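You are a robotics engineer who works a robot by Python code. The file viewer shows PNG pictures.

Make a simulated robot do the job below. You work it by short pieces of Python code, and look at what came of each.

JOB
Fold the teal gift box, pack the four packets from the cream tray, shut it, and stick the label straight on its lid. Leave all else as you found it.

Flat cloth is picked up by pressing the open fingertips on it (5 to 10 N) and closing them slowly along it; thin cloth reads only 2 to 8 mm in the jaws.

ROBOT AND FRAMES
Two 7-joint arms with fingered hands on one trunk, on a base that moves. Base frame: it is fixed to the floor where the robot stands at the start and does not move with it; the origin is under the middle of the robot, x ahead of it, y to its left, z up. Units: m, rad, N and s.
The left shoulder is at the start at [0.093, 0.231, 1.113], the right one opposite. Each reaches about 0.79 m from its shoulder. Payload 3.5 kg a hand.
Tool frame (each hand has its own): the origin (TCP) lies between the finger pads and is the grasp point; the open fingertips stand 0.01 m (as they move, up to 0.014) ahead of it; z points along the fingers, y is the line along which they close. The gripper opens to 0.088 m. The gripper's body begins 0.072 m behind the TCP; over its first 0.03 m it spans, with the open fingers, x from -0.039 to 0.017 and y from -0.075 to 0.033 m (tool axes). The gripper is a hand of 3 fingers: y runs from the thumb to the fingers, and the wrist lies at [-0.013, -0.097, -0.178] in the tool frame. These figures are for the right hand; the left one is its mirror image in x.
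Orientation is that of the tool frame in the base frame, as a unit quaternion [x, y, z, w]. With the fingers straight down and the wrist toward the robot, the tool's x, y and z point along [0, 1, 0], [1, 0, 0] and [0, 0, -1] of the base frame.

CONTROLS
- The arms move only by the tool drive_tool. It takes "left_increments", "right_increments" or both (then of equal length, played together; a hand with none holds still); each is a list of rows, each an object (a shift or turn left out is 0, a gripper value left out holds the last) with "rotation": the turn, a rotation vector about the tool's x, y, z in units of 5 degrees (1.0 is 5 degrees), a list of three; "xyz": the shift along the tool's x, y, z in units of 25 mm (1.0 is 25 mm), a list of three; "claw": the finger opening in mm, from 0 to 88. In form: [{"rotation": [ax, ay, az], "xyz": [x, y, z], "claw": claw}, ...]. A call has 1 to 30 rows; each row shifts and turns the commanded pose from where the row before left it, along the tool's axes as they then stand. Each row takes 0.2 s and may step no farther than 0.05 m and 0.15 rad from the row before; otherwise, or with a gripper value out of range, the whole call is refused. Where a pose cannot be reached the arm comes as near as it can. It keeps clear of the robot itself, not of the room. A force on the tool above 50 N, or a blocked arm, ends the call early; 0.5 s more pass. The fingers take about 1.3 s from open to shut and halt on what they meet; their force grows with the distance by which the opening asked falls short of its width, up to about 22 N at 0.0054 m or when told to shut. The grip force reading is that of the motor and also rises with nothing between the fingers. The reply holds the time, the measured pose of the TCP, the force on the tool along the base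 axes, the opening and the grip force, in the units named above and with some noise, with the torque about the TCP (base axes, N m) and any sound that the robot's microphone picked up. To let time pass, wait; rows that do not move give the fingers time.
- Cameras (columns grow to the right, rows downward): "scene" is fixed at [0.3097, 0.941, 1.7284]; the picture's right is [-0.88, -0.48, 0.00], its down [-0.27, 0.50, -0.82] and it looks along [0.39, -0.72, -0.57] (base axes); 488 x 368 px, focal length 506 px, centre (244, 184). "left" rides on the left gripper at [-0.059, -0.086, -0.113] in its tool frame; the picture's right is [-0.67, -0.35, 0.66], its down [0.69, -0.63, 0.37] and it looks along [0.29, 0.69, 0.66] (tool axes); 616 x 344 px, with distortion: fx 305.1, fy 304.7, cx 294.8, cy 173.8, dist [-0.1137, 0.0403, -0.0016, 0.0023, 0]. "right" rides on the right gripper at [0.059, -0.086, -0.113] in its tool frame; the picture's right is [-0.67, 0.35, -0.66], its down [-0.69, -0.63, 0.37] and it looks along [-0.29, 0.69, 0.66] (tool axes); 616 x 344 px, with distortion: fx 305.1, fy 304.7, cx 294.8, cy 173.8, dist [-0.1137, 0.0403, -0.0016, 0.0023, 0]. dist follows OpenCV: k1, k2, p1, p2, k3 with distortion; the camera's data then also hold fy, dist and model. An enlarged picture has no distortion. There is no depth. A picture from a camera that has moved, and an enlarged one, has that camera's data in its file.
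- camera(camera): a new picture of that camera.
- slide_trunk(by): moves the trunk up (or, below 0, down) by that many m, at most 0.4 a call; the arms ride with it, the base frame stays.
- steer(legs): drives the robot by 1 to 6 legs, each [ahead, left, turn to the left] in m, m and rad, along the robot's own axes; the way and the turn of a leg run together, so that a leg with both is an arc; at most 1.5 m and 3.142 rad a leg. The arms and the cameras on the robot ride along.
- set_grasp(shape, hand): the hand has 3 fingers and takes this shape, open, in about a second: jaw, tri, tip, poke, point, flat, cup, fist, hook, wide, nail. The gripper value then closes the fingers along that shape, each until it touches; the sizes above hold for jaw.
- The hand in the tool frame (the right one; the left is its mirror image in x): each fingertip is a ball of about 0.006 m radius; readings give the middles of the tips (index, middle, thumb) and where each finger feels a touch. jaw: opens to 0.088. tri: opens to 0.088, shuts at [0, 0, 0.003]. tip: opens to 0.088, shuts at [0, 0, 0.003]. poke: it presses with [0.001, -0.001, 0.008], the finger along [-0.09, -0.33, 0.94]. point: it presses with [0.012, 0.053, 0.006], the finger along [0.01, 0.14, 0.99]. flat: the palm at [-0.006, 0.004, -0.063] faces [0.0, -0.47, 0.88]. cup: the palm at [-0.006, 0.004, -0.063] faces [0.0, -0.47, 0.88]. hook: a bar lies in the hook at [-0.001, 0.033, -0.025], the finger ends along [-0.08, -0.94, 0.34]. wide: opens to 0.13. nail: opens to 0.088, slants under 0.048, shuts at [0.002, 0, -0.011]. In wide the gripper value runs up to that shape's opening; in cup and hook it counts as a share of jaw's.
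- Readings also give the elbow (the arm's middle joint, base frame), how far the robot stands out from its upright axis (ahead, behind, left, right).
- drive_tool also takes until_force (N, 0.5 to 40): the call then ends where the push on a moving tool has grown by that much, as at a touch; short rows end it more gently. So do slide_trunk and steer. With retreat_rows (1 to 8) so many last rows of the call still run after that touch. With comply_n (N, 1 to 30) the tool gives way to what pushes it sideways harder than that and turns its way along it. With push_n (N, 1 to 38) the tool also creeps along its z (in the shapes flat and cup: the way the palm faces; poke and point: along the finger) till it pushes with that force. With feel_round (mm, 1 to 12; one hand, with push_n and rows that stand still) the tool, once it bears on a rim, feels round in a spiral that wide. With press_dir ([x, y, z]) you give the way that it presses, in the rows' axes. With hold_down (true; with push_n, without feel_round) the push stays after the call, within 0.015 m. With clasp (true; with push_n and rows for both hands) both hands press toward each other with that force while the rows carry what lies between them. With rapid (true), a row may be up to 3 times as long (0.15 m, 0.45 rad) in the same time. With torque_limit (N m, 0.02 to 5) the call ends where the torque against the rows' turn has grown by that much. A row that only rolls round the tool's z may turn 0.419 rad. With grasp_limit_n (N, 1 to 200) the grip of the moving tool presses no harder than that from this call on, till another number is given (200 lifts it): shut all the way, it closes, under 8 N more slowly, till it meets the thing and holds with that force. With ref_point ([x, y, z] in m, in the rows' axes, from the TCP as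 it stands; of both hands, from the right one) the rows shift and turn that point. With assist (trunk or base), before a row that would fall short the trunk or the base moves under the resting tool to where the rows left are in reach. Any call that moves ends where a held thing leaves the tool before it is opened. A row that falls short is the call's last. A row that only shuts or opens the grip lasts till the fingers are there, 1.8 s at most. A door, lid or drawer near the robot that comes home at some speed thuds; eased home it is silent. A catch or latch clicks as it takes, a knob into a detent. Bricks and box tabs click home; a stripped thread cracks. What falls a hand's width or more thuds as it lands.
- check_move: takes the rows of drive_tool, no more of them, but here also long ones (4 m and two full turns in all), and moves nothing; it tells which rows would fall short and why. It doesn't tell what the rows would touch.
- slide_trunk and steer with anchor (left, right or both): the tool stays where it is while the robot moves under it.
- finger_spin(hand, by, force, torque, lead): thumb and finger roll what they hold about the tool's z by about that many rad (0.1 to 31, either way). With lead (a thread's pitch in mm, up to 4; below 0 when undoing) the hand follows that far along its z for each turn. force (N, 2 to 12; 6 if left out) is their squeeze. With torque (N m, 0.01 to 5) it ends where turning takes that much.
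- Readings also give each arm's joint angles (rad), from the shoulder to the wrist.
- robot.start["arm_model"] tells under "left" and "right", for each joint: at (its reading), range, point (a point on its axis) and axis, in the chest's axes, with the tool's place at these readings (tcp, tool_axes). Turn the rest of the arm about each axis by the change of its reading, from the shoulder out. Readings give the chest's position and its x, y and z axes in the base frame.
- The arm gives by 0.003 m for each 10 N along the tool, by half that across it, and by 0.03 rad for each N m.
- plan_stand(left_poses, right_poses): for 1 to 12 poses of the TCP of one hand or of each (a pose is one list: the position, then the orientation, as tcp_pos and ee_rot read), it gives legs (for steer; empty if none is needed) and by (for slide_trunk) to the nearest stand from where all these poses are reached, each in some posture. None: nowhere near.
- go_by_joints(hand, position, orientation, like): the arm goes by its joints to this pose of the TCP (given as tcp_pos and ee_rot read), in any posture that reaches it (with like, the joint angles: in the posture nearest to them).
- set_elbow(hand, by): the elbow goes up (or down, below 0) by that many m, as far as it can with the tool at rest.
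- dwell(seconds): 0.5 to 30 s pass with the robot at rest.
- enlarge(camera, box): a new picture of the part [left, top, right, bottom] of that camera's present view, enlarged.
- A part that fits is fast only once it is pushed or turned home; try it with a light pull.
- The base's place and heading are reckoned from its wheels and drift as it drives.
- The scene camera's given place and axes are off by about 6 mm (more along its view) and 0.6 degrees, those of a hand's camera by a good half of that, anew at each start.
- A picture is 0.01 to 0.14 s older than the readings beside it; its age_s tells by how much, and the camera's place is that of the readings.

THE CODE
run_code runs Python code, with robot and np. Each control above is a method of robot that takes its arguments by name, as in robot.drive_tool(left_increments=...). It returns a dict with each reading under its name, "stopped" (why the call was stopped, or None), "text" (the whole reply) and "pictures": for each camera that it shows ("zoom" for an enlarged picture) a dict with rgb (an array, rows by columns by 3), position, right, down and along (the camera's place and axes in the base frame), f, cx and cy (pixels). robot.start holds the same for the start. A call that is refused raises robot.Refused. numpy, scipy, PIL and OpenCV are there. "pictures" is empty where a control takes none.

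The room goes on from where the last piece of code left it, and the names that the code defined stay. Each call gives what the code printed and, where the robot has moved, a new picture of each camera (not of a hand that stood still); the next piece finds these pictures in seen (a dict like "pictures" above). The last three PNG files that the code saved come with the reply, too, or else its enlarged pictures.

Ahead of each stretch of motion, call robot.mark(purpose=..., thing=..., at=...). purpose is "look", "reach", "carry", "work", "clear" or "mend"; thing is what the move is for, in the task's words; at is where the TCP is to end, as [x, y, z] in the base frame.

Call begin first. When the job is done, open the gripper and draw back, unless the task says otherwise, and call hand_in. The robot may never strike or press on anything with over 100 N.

Request:
begin()

```text
The code runs in /workdir/runs/start0.
time: 0.0
left_tcp_pos: [0.4655, 0.0458, 1.1002]
left_ee_rot: [0.707, 0.707, -0.001, 0.0]
left_wrist_force: [0.1, -0.2, 0.0]
left_torque: [0.01, -0.02, 0.01]
left_width: 0.0878
left_grip_force: 0.1
left_shape: jaw
left_fingertips: [[-0.0051, 0.049, 0.0025], [0.0084, 0.0492, 0.0032], [0.0003, -0.0493, 0.0013]]
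left_joint angles: [2.154, 0.967, -1.264, 2.016, 2.096, -1.939, 2.164]
left_elbow: [0.3345, 0.3462, 1.2582]
right_tcp_pos: [0.4159, -0.3454, 1.0972]
right_ee_rot: [0.707, 0.707, 0.001, -0.002]
right_wrist_force: [-0.2, 0.4, 0.2]
right_torque: [0.04, 0.01, 0.01]
right_width: 0.0876
right_grip_force: 0.0
right_shape: jaw
right_fingertips: [[0.0051, 0.0496, 0.0016], [-0.009, 0.05, 0.0034], [0.0, -0.0505, 0.0014]]
right_joint angles: [1.241, 2.098, -0.592, 2.225, 2.187, -1.386, 1.105]
right_elbow: [0.0774, -0.5087, 1.2275]
trunk travel left (down, up): [-0.175, 0.28]
robot x, y, heading: [0.0004, 0.0002, 0.001]
stands out: [0.529, 0.23, 0.4, 0.587]
chest position: [0.0342, -0.0012, 1.0952]
chest axes: [[0.9782, 0.0002, -0.2078], [0.0, 1.0, 0.001], [0.2078, -0.001, 0.9782]]
at 0 s; pictures: scene, right, left
```

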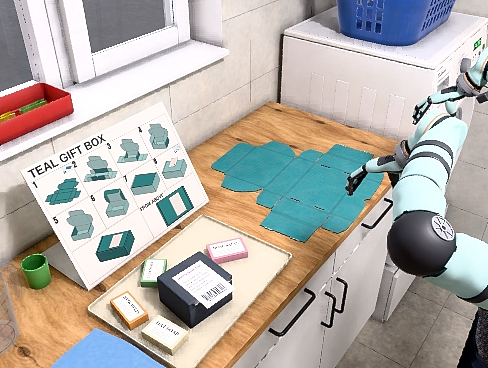

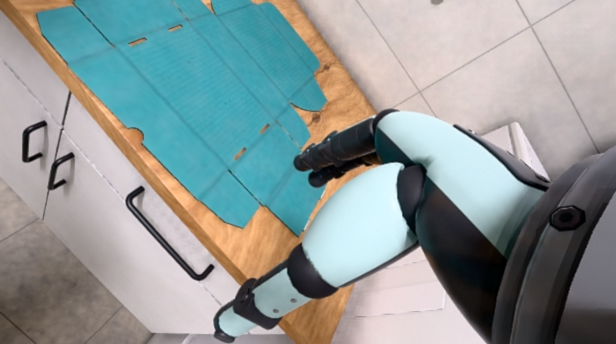

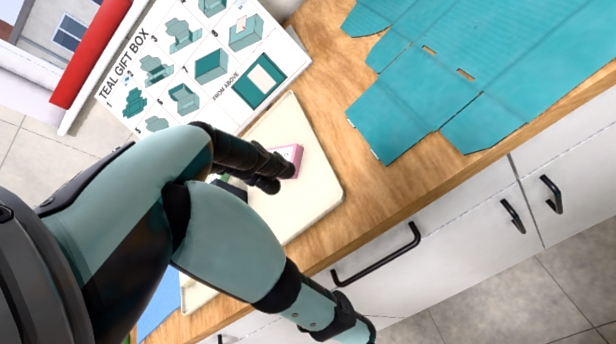

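```python
from PIL import Image
print(robot.start.keys())
for k,v in robot.start['pictures'].items():
    print(k,{a:(b if a!='rgb' else b.shape) for a,b in v.items()})
print(robot.start['arm_model'])
r=robot.enlarge(camera='scene',box=[15,100,215,290])
Image.fromarray(r['pictures']['zoom']['rgb']).save('card.png'); print({a:(b if a!='rgb' else b.shape) for a,b in r['pictures']['zoom'].items()})
r=robot.enlarge(camera='scene',box=[200,120,400,260])
Image.fromarray(r['pictures']['zoom']['rgb']).save('blank.png')
r=robot.enlarge(camera='scene',box=[80,210,300,368])
Image.fromarray(r['pictures']['zoom']['rgb']).save('tray.png')
```

```text
dict_keys(['stopped', 'text', 'time', 'left_tcp_pos', 'left_ee_rot', 'left_wrist_force', 'left_torque', 'left_width', 'left_grip_force', 'left_shape', 'left_fingertips', 'left_joint angles', 'left_elbow', 'right_tcp_pos', 'right_ee_rot', 'right_wrist_force', 'right_torque', 'right_width', 'right_grip_force', 'right_shape', 'right_fingertips', 'right_joint angles', 'right_elbow', 'trunk travel left (down, up)', 'robot x, y, heading', 'stands out', 'chest position', 'chest axes', 'pictures', 'arm_model'])
scene {'position': array([0.3097, 0.941 , 1.7284]), 'right': array([-0.8783, -0.4781,  0.    ]), 'down': array([-0.2736,  0.5028, -0.82  ]), 'along': array([ 0.392 , -0.7202, -0.5724]), 'f': 505.5, 'cx': 244.0, 'cy': 184.0, 'age_s': 0.102, 'rgb': (368, 488, 3)}
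right {'position': array([ 0.3317, -0.2867,  1.2106]), 'right': array([ 0.349 , -0.6724,  0.6527]), 'down': array([-0.6306, -0.6838, -0.3672]), 'along': array([ 0.6932, -0.2835, -0.6627]), 'f': 305.1, 'cx': 294.8, 'cy': 173.8, 'fy': 304.7, 'dist': array([-0.1137,  0.0403, -0.0016,  0.0023,  0.    ]), 'model': 'radial', 'age_s': 0.1, 'rgb': (344, 616, 3)}
left {'position': array([ 0.3783, -0.0116,  1.2144]), 'right': array([-0.349 , -0.6693, -0.6559]), 'down': array([-0.6307,  0.6854, -0.3638]), 'along': array([ 0.6931,  0.2867, -0.6614]), 'f': 305.1, 'cx': 294.8, 'cy': 173.8, 'fy': 304.7, 'dist': array([-0.1137,  0.0403, -0.0016,  0.0023,  0.    ]), 'model': 'radial', 'age_s': 0.083, 'rgb': (344, 616, 3)}
{'left': {'at': [2.15409, 0.96639, -1.26309, 2.01655, 2.09544, -1.93836, 2.16368], 'range': [[-1.15192, 2.96706], [-0.40143, 2.56563], [-2.56563, 2.56563], [0.03491, 2.51327], [-2.86234, 2.86234], [-2.86234, 2.86234], [-3.00197, 3.00197]], 'point': [[0.0366, 0.1741, 0.0005], [0.0531, 0.2324, 0.03], [0.1123, 0.2743, 0.084], [0.2595, 0.3463, 0.2196], [0.2815, 0.2559, 0.2432], [0.2835, 0.0617, 0.2513], [0.325, 0.0617, 0.2153]], 'axis': [[0.0007, -0.9556, -0.2946], [-0.5533, -0.2457, 0.796], [-0.6544, -0.4631, -0.5978], [0.6834, -0.0237, -0.7297], [-0.01, 0.9991, -0.0418], [-0.8485, 0.4831, -0.2159], [-0.7558, 0.0005, 0.6548]], 'slides': [False, False, False, False, False, False, False], 'tcp': [0.4155, 0.0489, 0.0977], 'tool_axes': [[-0.0005, 1.0, -0.0014], [0.9778, 0.0008, 0.2096], [0.2096, -0.0012, -0.9778]]}, 'right': {'at': [1.24041, 2.09841, -0.59202, 2.22529, 2.18637, -1.38649, 1.10444], 'range': [[-1.15192, 2.96706], [-0.40143, 2.56563], [-2.56563, 2.56563], [0.03491, 2.51327], [-2.86234, 2.86234], [-2.86234, 2.86234], [-3.00197, 3.00197]], 'point': [[0.0365, -0.1719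, 0.0009], [0.0553, -0.2353, 0.0138], [0.0359, -0.3174, 0.0462], [0.0132, -0.5072, 0.1396], [0.0908, -0.472, 0.1838], [0.2367, -0.3552, 0.2372], [0.2783, -0.3552, 0.2012]], 'axis': [[-0.0011, -0.955, 0.2965], [-0.3219, -0.2804, -0.9043], [-0.2146, -0.9087, 0.3581], [-0.5856, 0.4132, 0.6974], [0.7508, 0.6007, 0.2746], [0.8843, -0.39, 0.2567], [0.7557, 0.0001, -0.6549]], 'slides': [False, False, False, False, False, False, False], 'tcp': [0.3687, -0.3425, 0.0836], 'tool_axes': [[0.0005, 1.0, 0.0007], [0.9778, -0.0006, 0.2094], [0.2094, 0.0006, -0.9778]]}}
{'position': array([0.3097, 0.941 , 1.7284]), 'right': array([-0.8783, -0.4781,  0.    ]), 'down': array([-0.2736,  0.5028, -0.82  ]), 'along': array([ 0.392 , -0.7202, -0.5724]), 'f': 979.1, 'cx': 472.6, 'cy': 162.7, 'age_s': 0.102, 'rgb': (368, 488, 3)}
at 0 s; pictures: card.png, blank.png, tray.png
```

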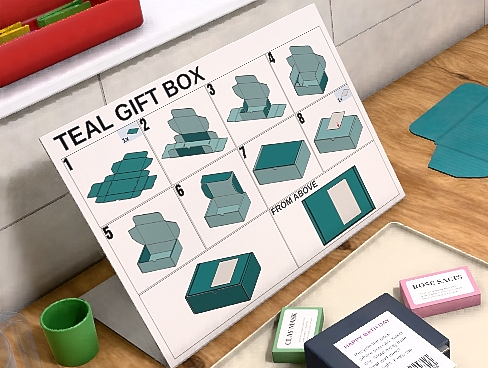

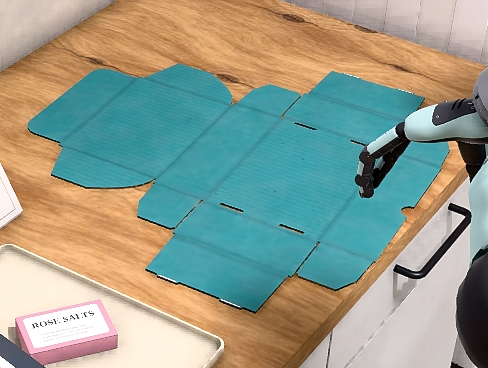

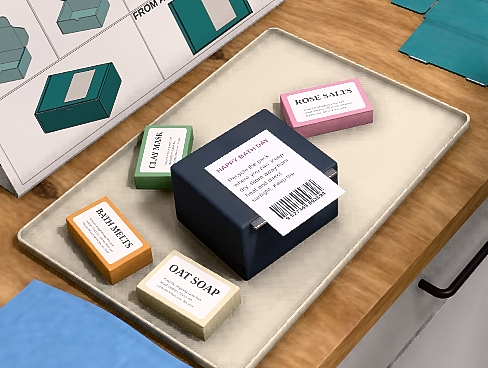

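```python
def zoom(cam,box,name,up=2):
    r=robot.enlarge(camera=cam,box=box)
    p=r['pictures']['zoom']
    im=Image.fromarray(p['rgb'])
    if up!=1: im=im.resize((int(im.width*up),int(im.height*up)),Image.LANCZOS)
    im.save(name)
    return p
zoom('scene',[30,145,120,215],'c1.png')
zoom('scene',[100,115,190,185],'c2.png')
zoom('scene',[55,170,200,280],'c3.png')
```

```text
at 0 s; pictures: c1.png, c2.png, c3.png
```

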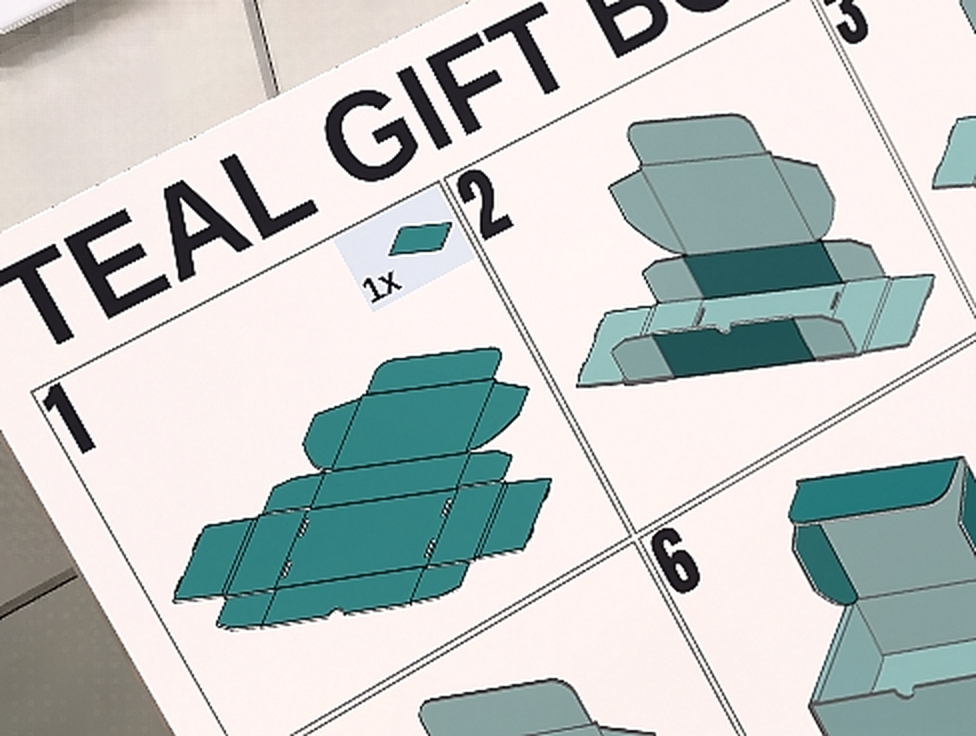

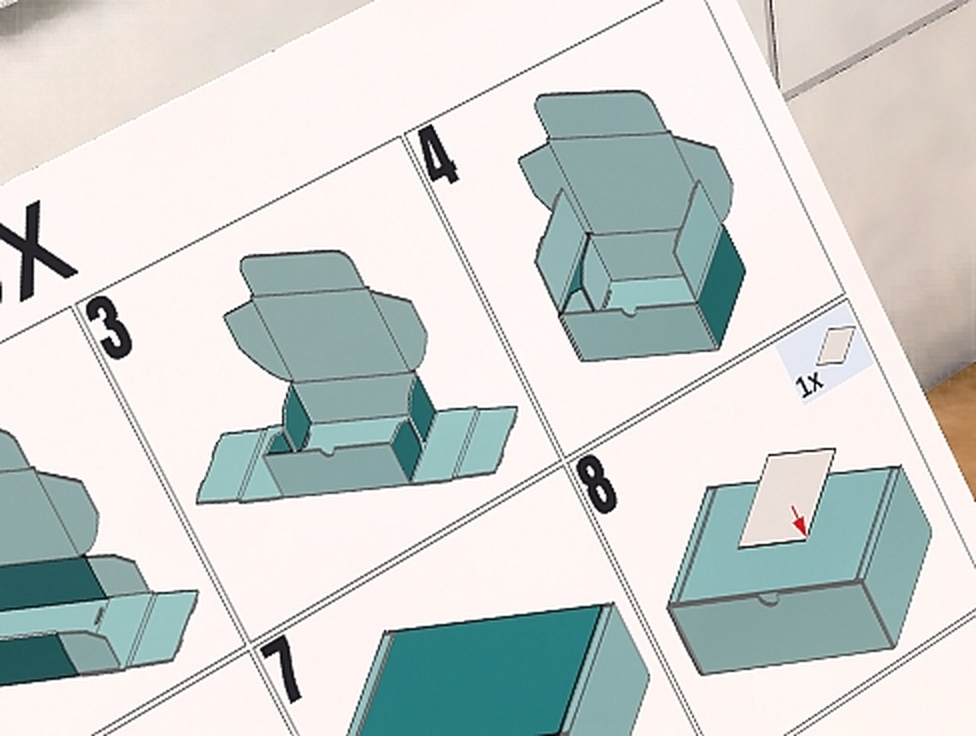

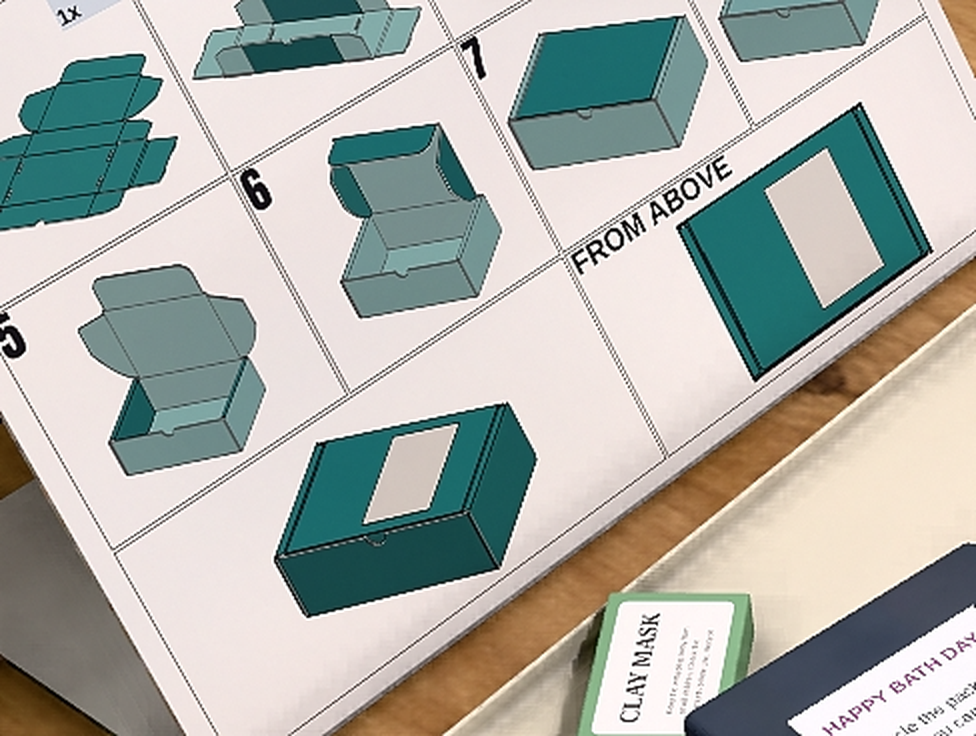

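```python
zoom('scene',[60,175,142,237],'c1.png')
zoom('scene',[122,160,204,230],'c2.png')
zoom('scene',[145,245,245,335],'c3.png')
```

```text
at 0 s; pictures: c1.png, c2.png, c3.png
```

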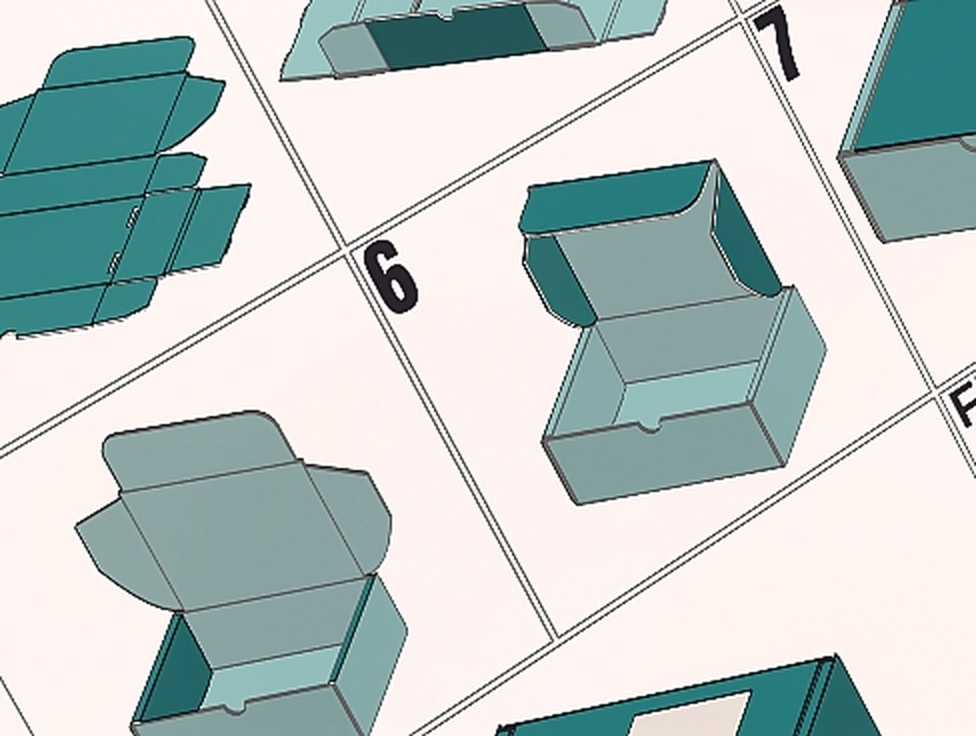

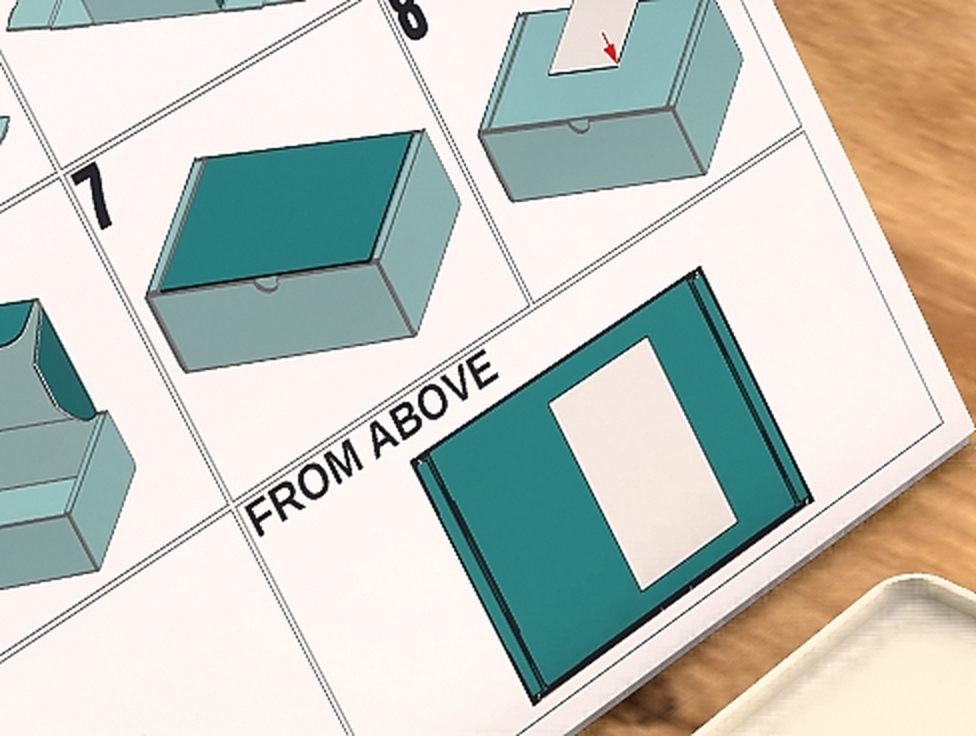

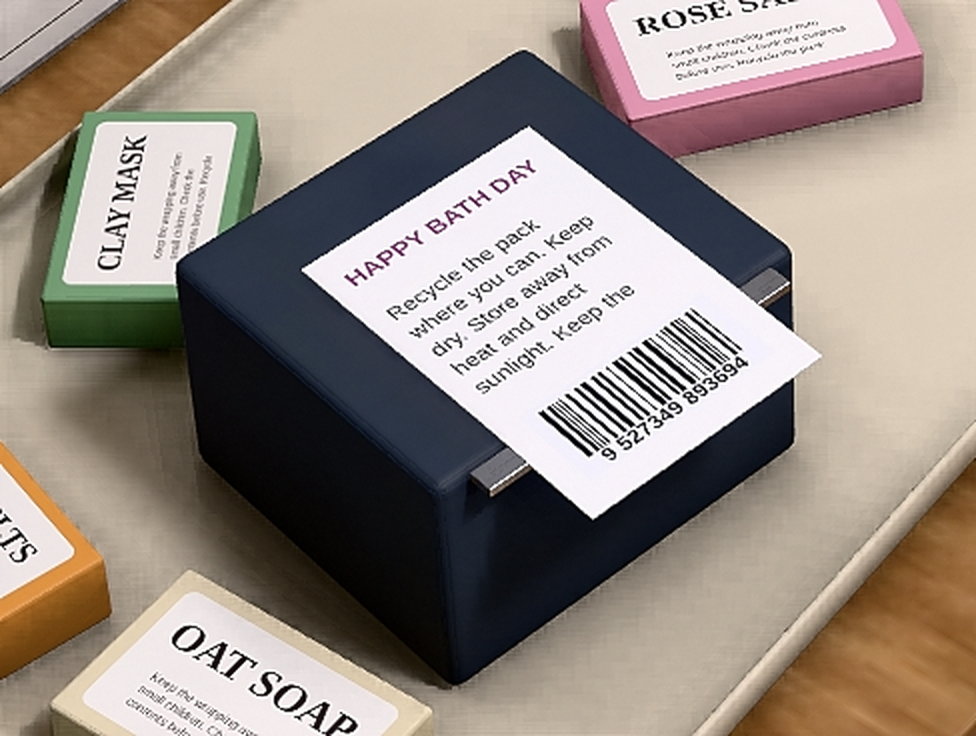

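```python
import cv2
from scipy.spatial.transform import Rotation as Rot
def ray(p,u,v):
    fy=p.get('fy',p['f'])
    if 'dist' in p and p['dist'] is not None:
        K=np.array([[p['f'],0,p['cx']],[0,fy,p['cy']],[0,0,1]])
        xy=cv2.undistortPoints(np.array([[[u,v]]],float),K,np.array(p['dist'],float))[0,0]
    else:
        xy=np.array([(u-p['cx'])/p['f'],(v-p['cy'])/fy])
    d=np.array(p['along'])+xy[0]*np.array(p['right'])+xy[1]*np.array(p['down'])
    return np.array(p['position']),d/np.linalg.norm(d)
def onz(p,u,v,z):
    o,d=ray(p,u,v); return o+d*(z-o[2])/d[2]
def proj(p,P):
    P=np.atleast_2d(P)-p['position']
    x=P@p['right'];y=P@p['down'];z=P@p['along']
    a=x/z;b=y/z
    fy=p.get('fy',p['f'])
    if 'dist' in p and p['dist'] is not None:
        k1,k2,p1,p2,k3=p['dist'];r2=a*a+b*b
        g=1+k1*r2+k2*r2*r2+k3*r2**3
        a,b=a*g+2*p1*a*b+p2*(r2+2*a*a),b*g+p1*(r2+2*b*b)+2*p2*a*b
    return np.stack([p['f']*a+p['cx'],fy*b+p['cy']],1)
def tri(obs):
    A=np.zeros((3,3));b=np.zeros(3);R=[]
    for p,u,v in obs:
        o,d=ray(p,u,v);M=np.eye(3)-np.outer(d,d);A+=M;b+=M@o;R.append((o,M))
    X=np.linalg.solve(A,b)
    return X,[np.linalg.norm(M@(X-o)) for o,M in R]
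def topview(p,z,xr,yr,res=0.0005):
    xs=np.arange(xr[1],xr[0],-res);ys=np.arange(yr[1],yr[0],-res)
    X,Y=np.meshgrid(xs,ys,indexing='ij')
    P=np.stack([X.ravel(),Y.ravel(),np.full(X.size,z)],1)
    uv=proj(p,P).astype(np.float32)
    bad=((P-p['position'])@p['along'])<0.01
    uv[bad]=-10
    return cv2.remap(p['rgb'],uv[:,0].reshape(X.shape),uv[:,1].reshape(X.shape),cv2.INTER_CUBIC)
S0=robot.start['pictures']
zr=zoom('right',[20,0,360,250],'zr.png')
zl=zoom('left',[320,0,616,190],'zl.png')
zs=zoom('scene',[205,130,395,250],'zs.png')
for z in (zr,zl,zs): print(z['rgb'].shape,z['f'],z['cx'],z['cy'],z.keys())
```

```text
(346, 616, 3) 388.1 442.1 240.2 dict_keys(['position', 'right', 'down', 'along', 'f', 'cx', 'cy', 'age_s', 'rgb'])
(346, 616, 3) 516.8 27.2 315.6 dict_keys(['position', 'right', 'down', 'along', 'f', 'cx', 'cy', 'age_s', 'rgb'])
(368, 488, 3) 1298.4 100.2 168.6 dict_keys(['position', 'right', 'down', 'along', 'f', 'cx', 'cy', 'age_s', 'rgb'])
at 0 s; pictures: zr.png, zl.png, zs.png
```

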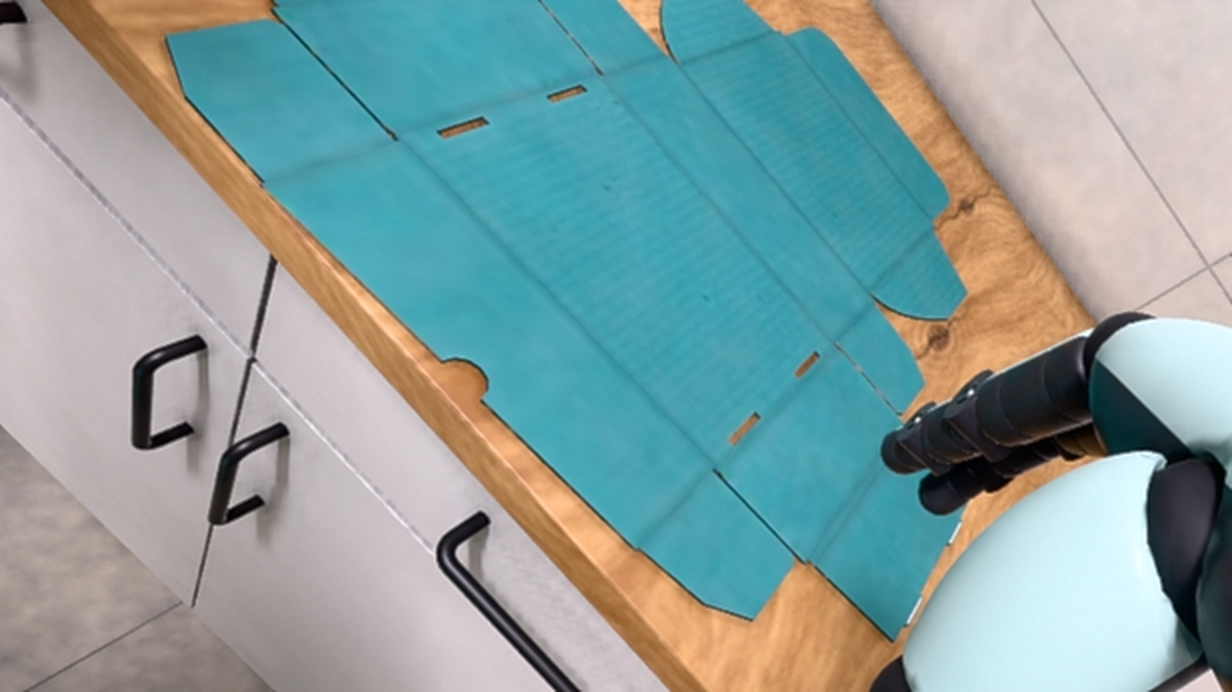

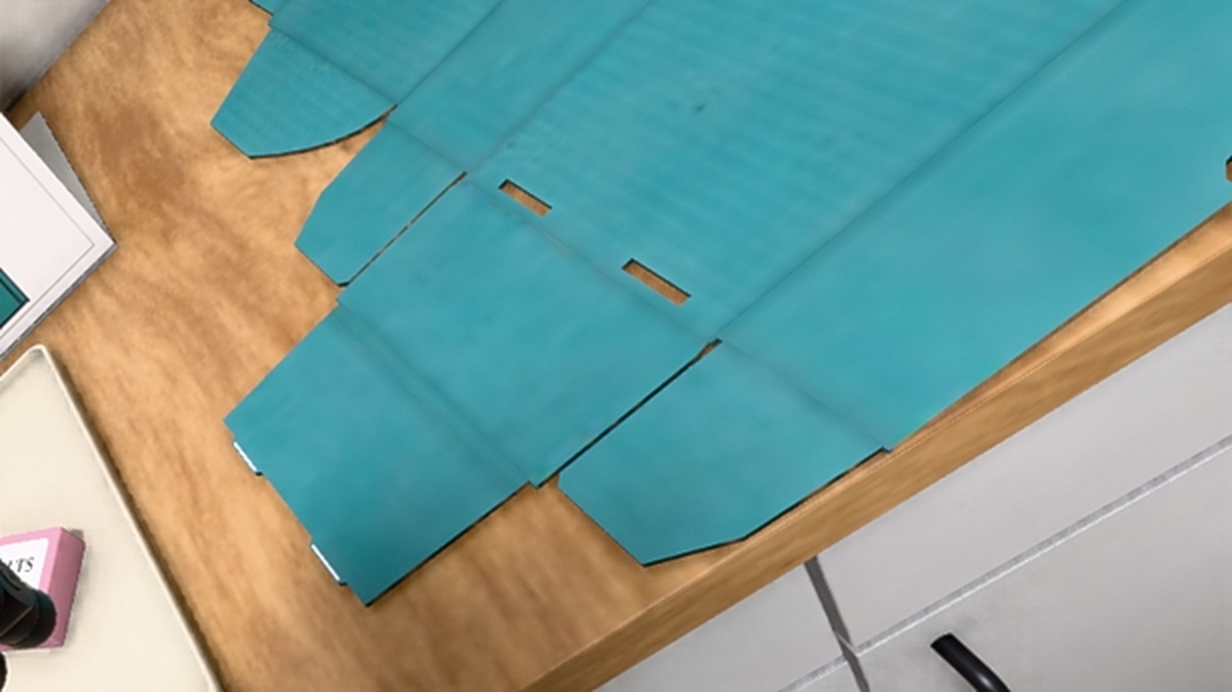

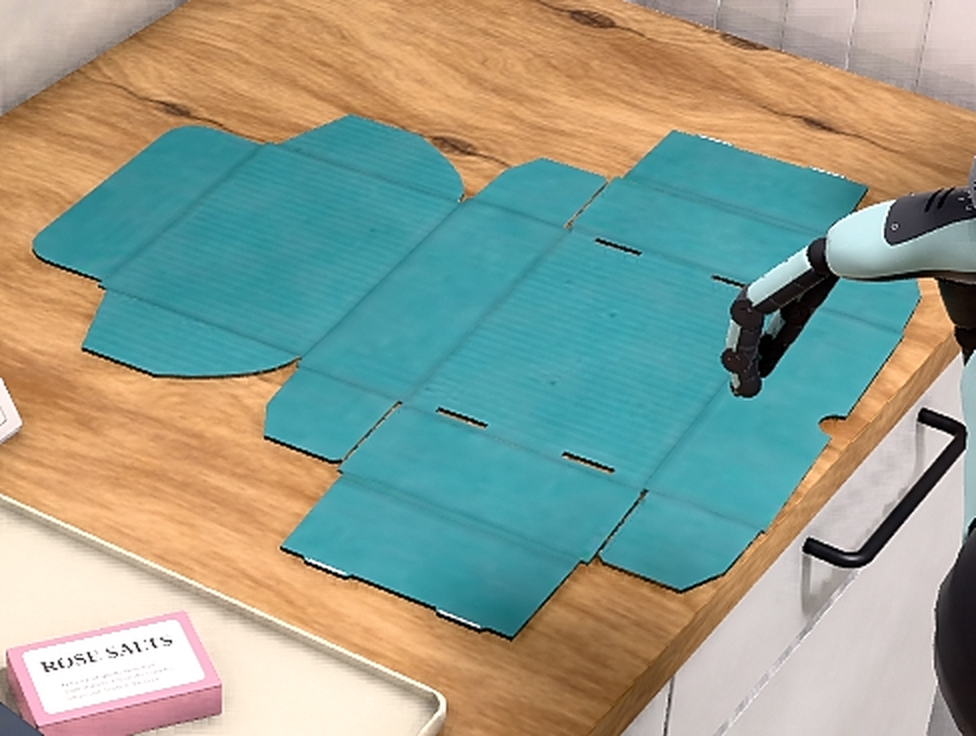

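```python
def o(p,u,v,up=2): return (p,(u+0.5)/up-0.5,(v+0.5)/up-0.5)
pts={
'slotL_front':[o(zr,462,128),o(zl,656,282),o(zs,588,462)],
'slotL_back':[o(zr,566,94),o(zl,525,198),o(zs,461,417)],
'cornerFL':[o(zr,395,138),o(zl,719,341),o(zs,645,491)],
'cornerBL':[o(zr,602,74),o(zl,465,173),o(zs,401,402)],
'earFL':[o(zr,167,36),o(zl,645,564),o(zs,682,590)],
'slotR_back':[o(zr,807,364),o(zs,618,246)],
'cornerBR':[o(zr,836,345),o(zs,568,228)],
'innerFR':[o(zr,893,639),o(zs,868,186)],
'lidL':[o(zr,677,62),o(zl,396,104),o(zs,299,358)],
}
for k,v in pts.items():
    X,e=tri(v);print(k,X.round(4),np.round(e,4), tri(v[:2])[0].round(4))
```

```text
slotL_front [ 0.6493 -0.1333  0.87  ] [0.0044 0.0076 0.0078] [ 0.6364 -0.134   0.8797]
slotL_back [ 0.7276 -0.1388  0.8691] [0.0045 0.0071 0.0066] [ 0.7126 -0.1391  0.879 ]
cornerFL [ 0.6133 -0.1257  0.8699] [0.0043 0.0083 0.008 ] [ 0.6008 -0.1268  0.8806]
cornerBL [ 0.7643 -0.1367  0.869 ] [0.0041 0.0065 0.0052] [ 0.7491 -0.1372  0.8789]
earFL [ 0.5676 -0.056   0.8715] [0.0036 0.0079 0.0082] [ 0.5578 -0.0585  0.8801]
slotR_back [ 0.7197 -0.3456  0.8676] [0.0028 0.0028] [ 0.7197 -0.3456  0.8676]
cornerBR [ 0.7557 -0.3531  0.8663] [0.002 0.002] [ 0.7557 -0.3531  0.8663]
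innerFR [ 0.6074 -0.4943  0.8623] [0.0038 0.0038] [ 0.6074 -0.4943  0.8623]
lidL [ 0.8348 -0.1493  0.8682] [0.0046 0.0067 0.0044] [ 0.8158 -0.1496  0.8798]
at 0 s; pictures: none, as the robot has not moved
```

```python
def grid(im,xr,yr,res,step=0.05):
    im=im.copy()
    for x in np.arange(np.ceil(xr[0]/step)*step,xr[1],step):
        r=int(round((xr[1]-x)/res));cv2.line(im,(0,r),(12,r),(255,0,0),1);cv2.putText(im,'%.2f'%x,(14,r+4),0,0.4,(255,0,0),1)
        for y in np.arange(np.ceil(yr[0]/step)*step,yr[1],step):
            c=int(round((yr[1]-y)/res));cv2.drawMarker(im,(c,r),(255,0,0),cv2.MARKER_CROSS,5,1)
    for y in np.arange(np.ceil(yr[0]/step)*step,yr[1],step):
        c=int(round((yr[1]-y)/res));cv2.line(im,(c,0),(c,12),(255,0,0),1);cv2.putText(im,'%.2f'%y,(c-15,24),0,0.4,(255,0,0),1)
    return im
xr=(0.48,1.12);yr=(-0.58,0.08)
Image.fromarray(grid(topview(zs,0.87,xr,yr,0.0006),xr,yr,0.0006)).save('t1.png')
Image.fromarray(grid(topview(S0['right'],0.87,xr,yr,0.0006),xr,yr,0.0006)).save('t2.png')
xr=(0.40,1.25);yr=(-0.7,0.75)
Image.fromarray(grid(topview(S0['scene'],0.87,xr,yr,0.0012),xr,yr,0.0012,0.1)).save('t3.png')
```

```text
at 0 s; pictures: t1.png, t2.png, t3.png
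```

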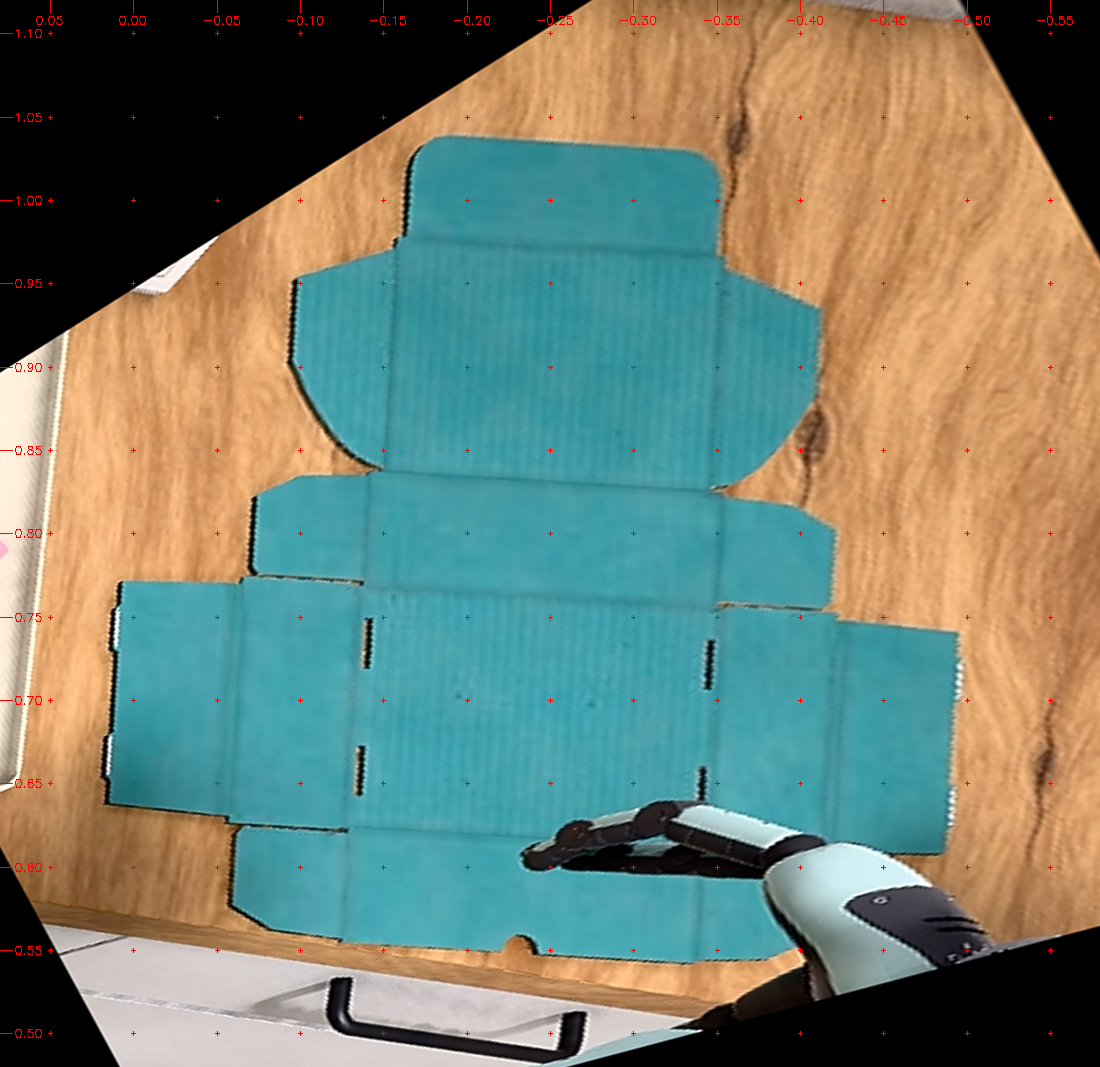

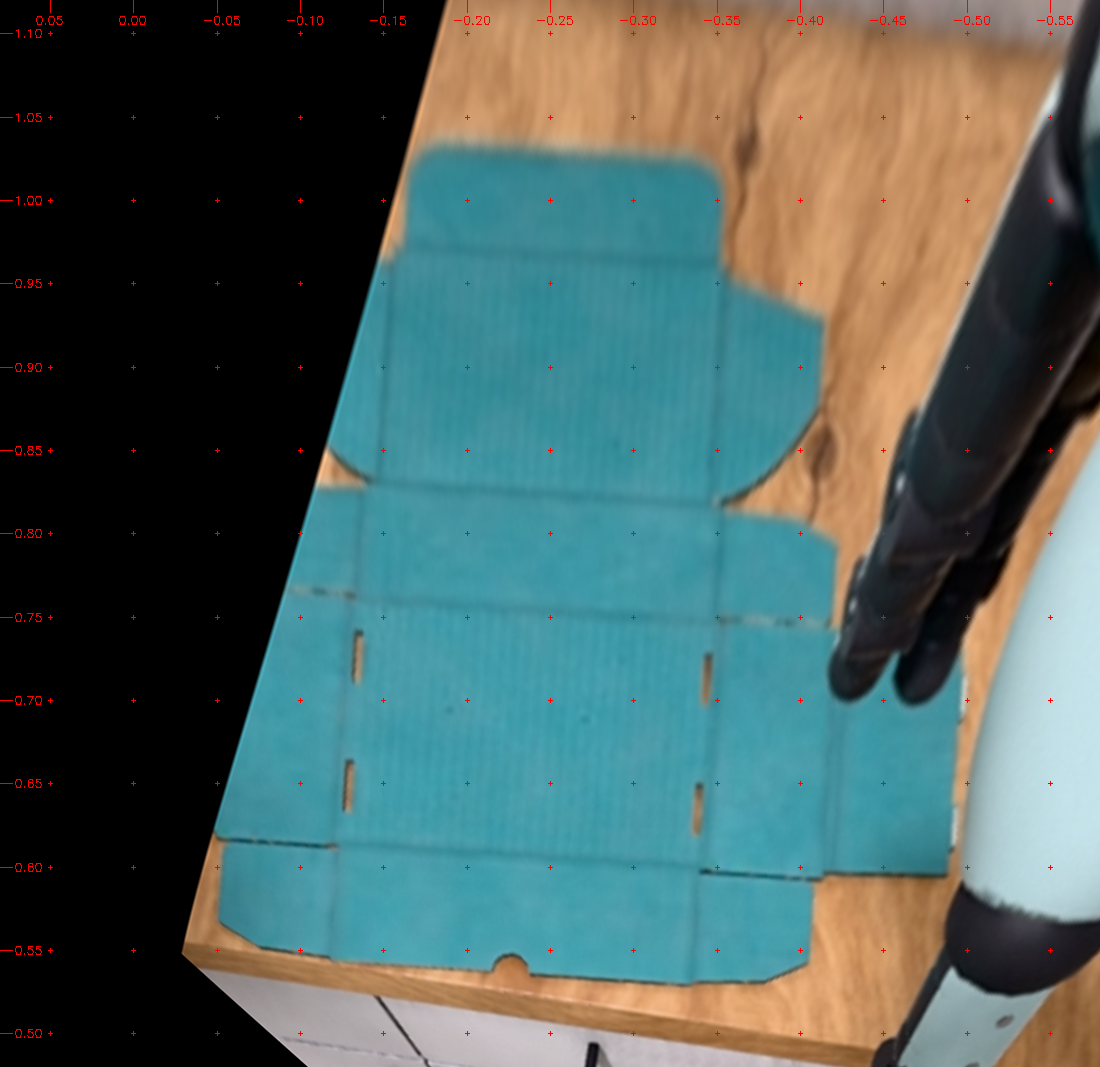

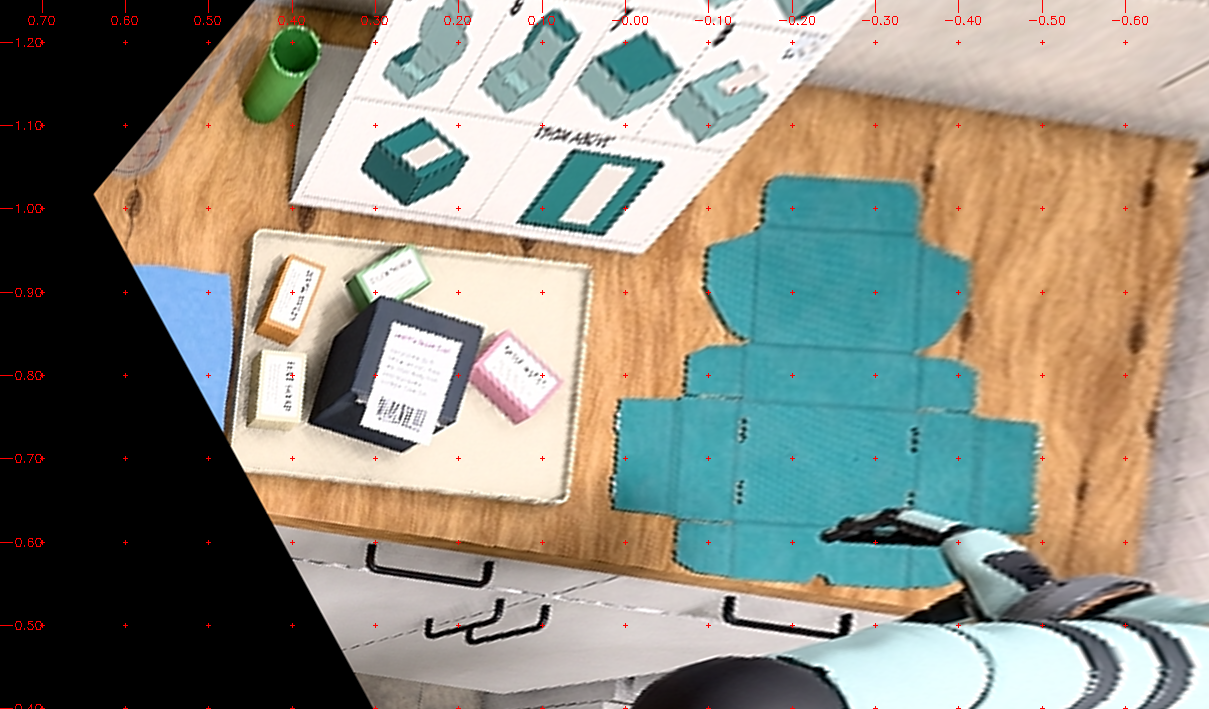

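```python
import time
zoom('left',[335,100,438,172],'a.png')
zoom('scene',[335,140,420,215],'b.png')
zoom('right',[280,100,400,200],'c.png')
```

```text
at 0 s; pictures: a.png, b.png, c.png
```

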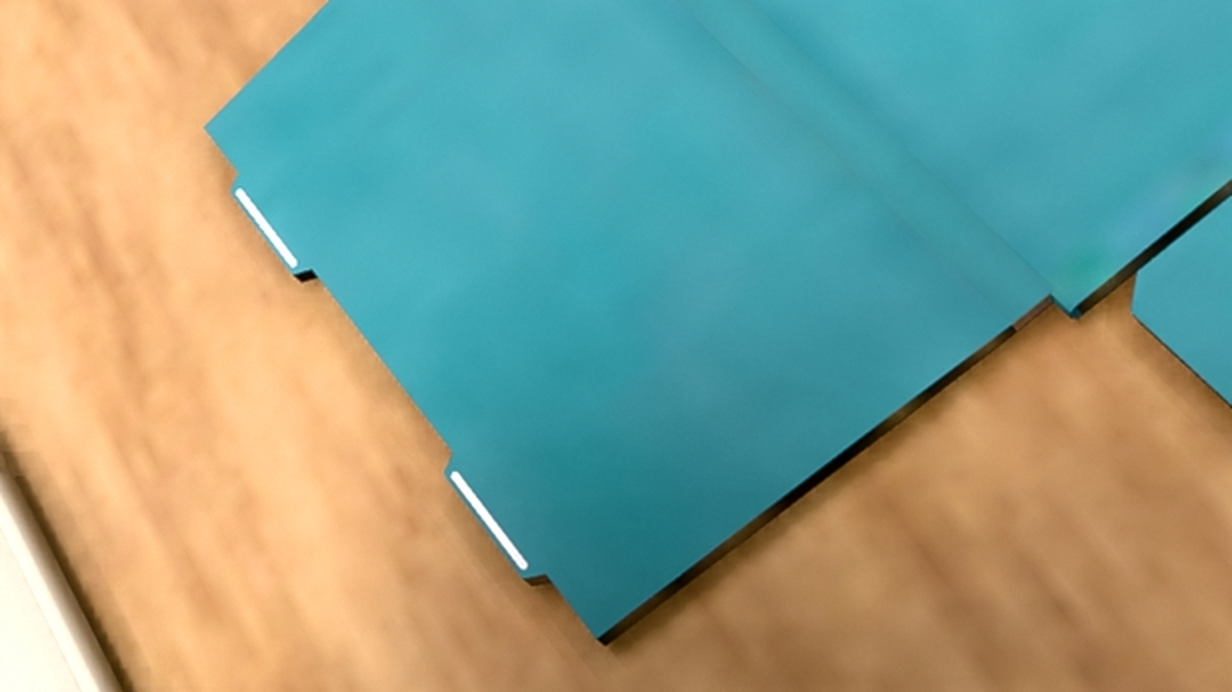

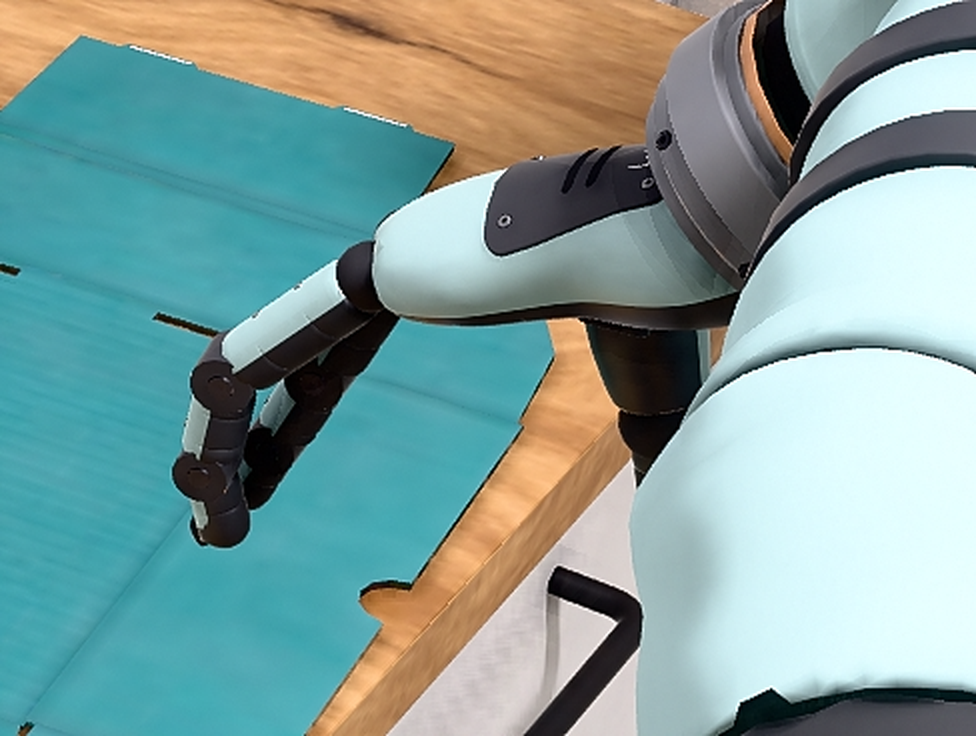

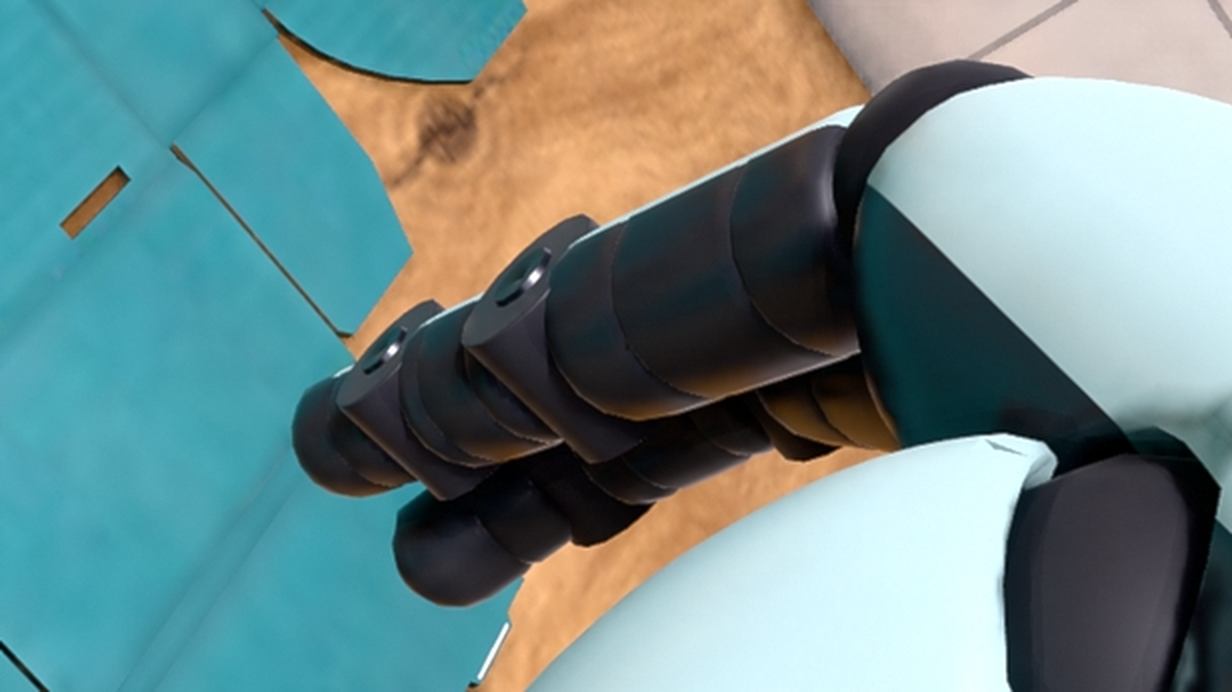

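```python
def mosaic(cam,box,s=5):
    # undistorted pinhole picture of region box at s times scale
    p0=robot.camera(camera=cam)['pictures'][cam]
    H,W=p0['rgb'].shape[:2]
    l,t,r,b=box
    out=np.zeros((int((b-t)*s),int((r-l)*s),3),np.float32);wt=np.zeros(out.shape[:2],np.float32)
    P=dict(position=p0['position'],right=p0['right'],down=p0['down'],along=p0['along'],f=p0['f']*s,cx=(p0['cx']-l)*s,cy=(p0['cy']-t)*s)
    tw,th=W/s,H/s
    nx=max(1,int(np.ceil((r-l-tw)/(tw*0.85)))+1);ny=max(1,int(np.ceil((b-t-th)/(th*0.85)))+1)
    for x0 in np.linspace(l,max(l,r-tw),nx):
        for y0 in np.linspace(t,max(t,b-th),ny):
            bx=[int(max(0,np.floor(x0))),int(max(0,np.floor(y0))),int(min(W,np.ceil(x0+tw))),int(min(H,np.ceil(y0+th)))]
            z=robot.enlarge(camera=cam,box=bx)['pictures']['zoom']
            k=P['f']/z['f']
            # pixel centres at +0.5
            M=np.array([[k,0,P['cx']-k*z['cx']+0.5*k-0.5],[0,k,P['cy']-k*z['cy']+0.5*k-0.5]])
            h,w=z['rgb'].shape[:2]
            wy=np.minimum(np.arange(h)+1,h-np.arange(h))[:,None];wx=np.minimum(np.arange(w)+1,w-np.arange(w))[None,:]
            ww=np.clip(np.minimum(wx,wy)-2,0,20).astype(np.float32)+1e-4
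            a=cv2.warpAffine(z['rgb'].astype(np.float32),M,out.shape[1::-1],flags=cv2.INTER_CUBIC)
            w2=cv2.warpAffine(ww,M,out.shape[1::-1])
            out+=a*w2[...,None];wt+=w2
    P['rgb']=np.clip(out/np.maximum(wt,1e-6)[...,None],0,255).astype(np.uint8)
    P['cx']-=0.5;P['cy']-=0.5
    return P
t=time.time()
MS0=mosaic('scene',[205,130,395,250],6)
print(time.time()-t,MS0['rgb'].shape)
Image.fromarray(MS0['rgb']).save('a.png')
zoom('scene',[400,50,488,130],'b.png')
zoom('scene',[340,170,370,200],'c.png')
```

```text
6.535933017730713 (720, 1140, 3)
at 0 s; pictures: a.png, b.png, c.png
```

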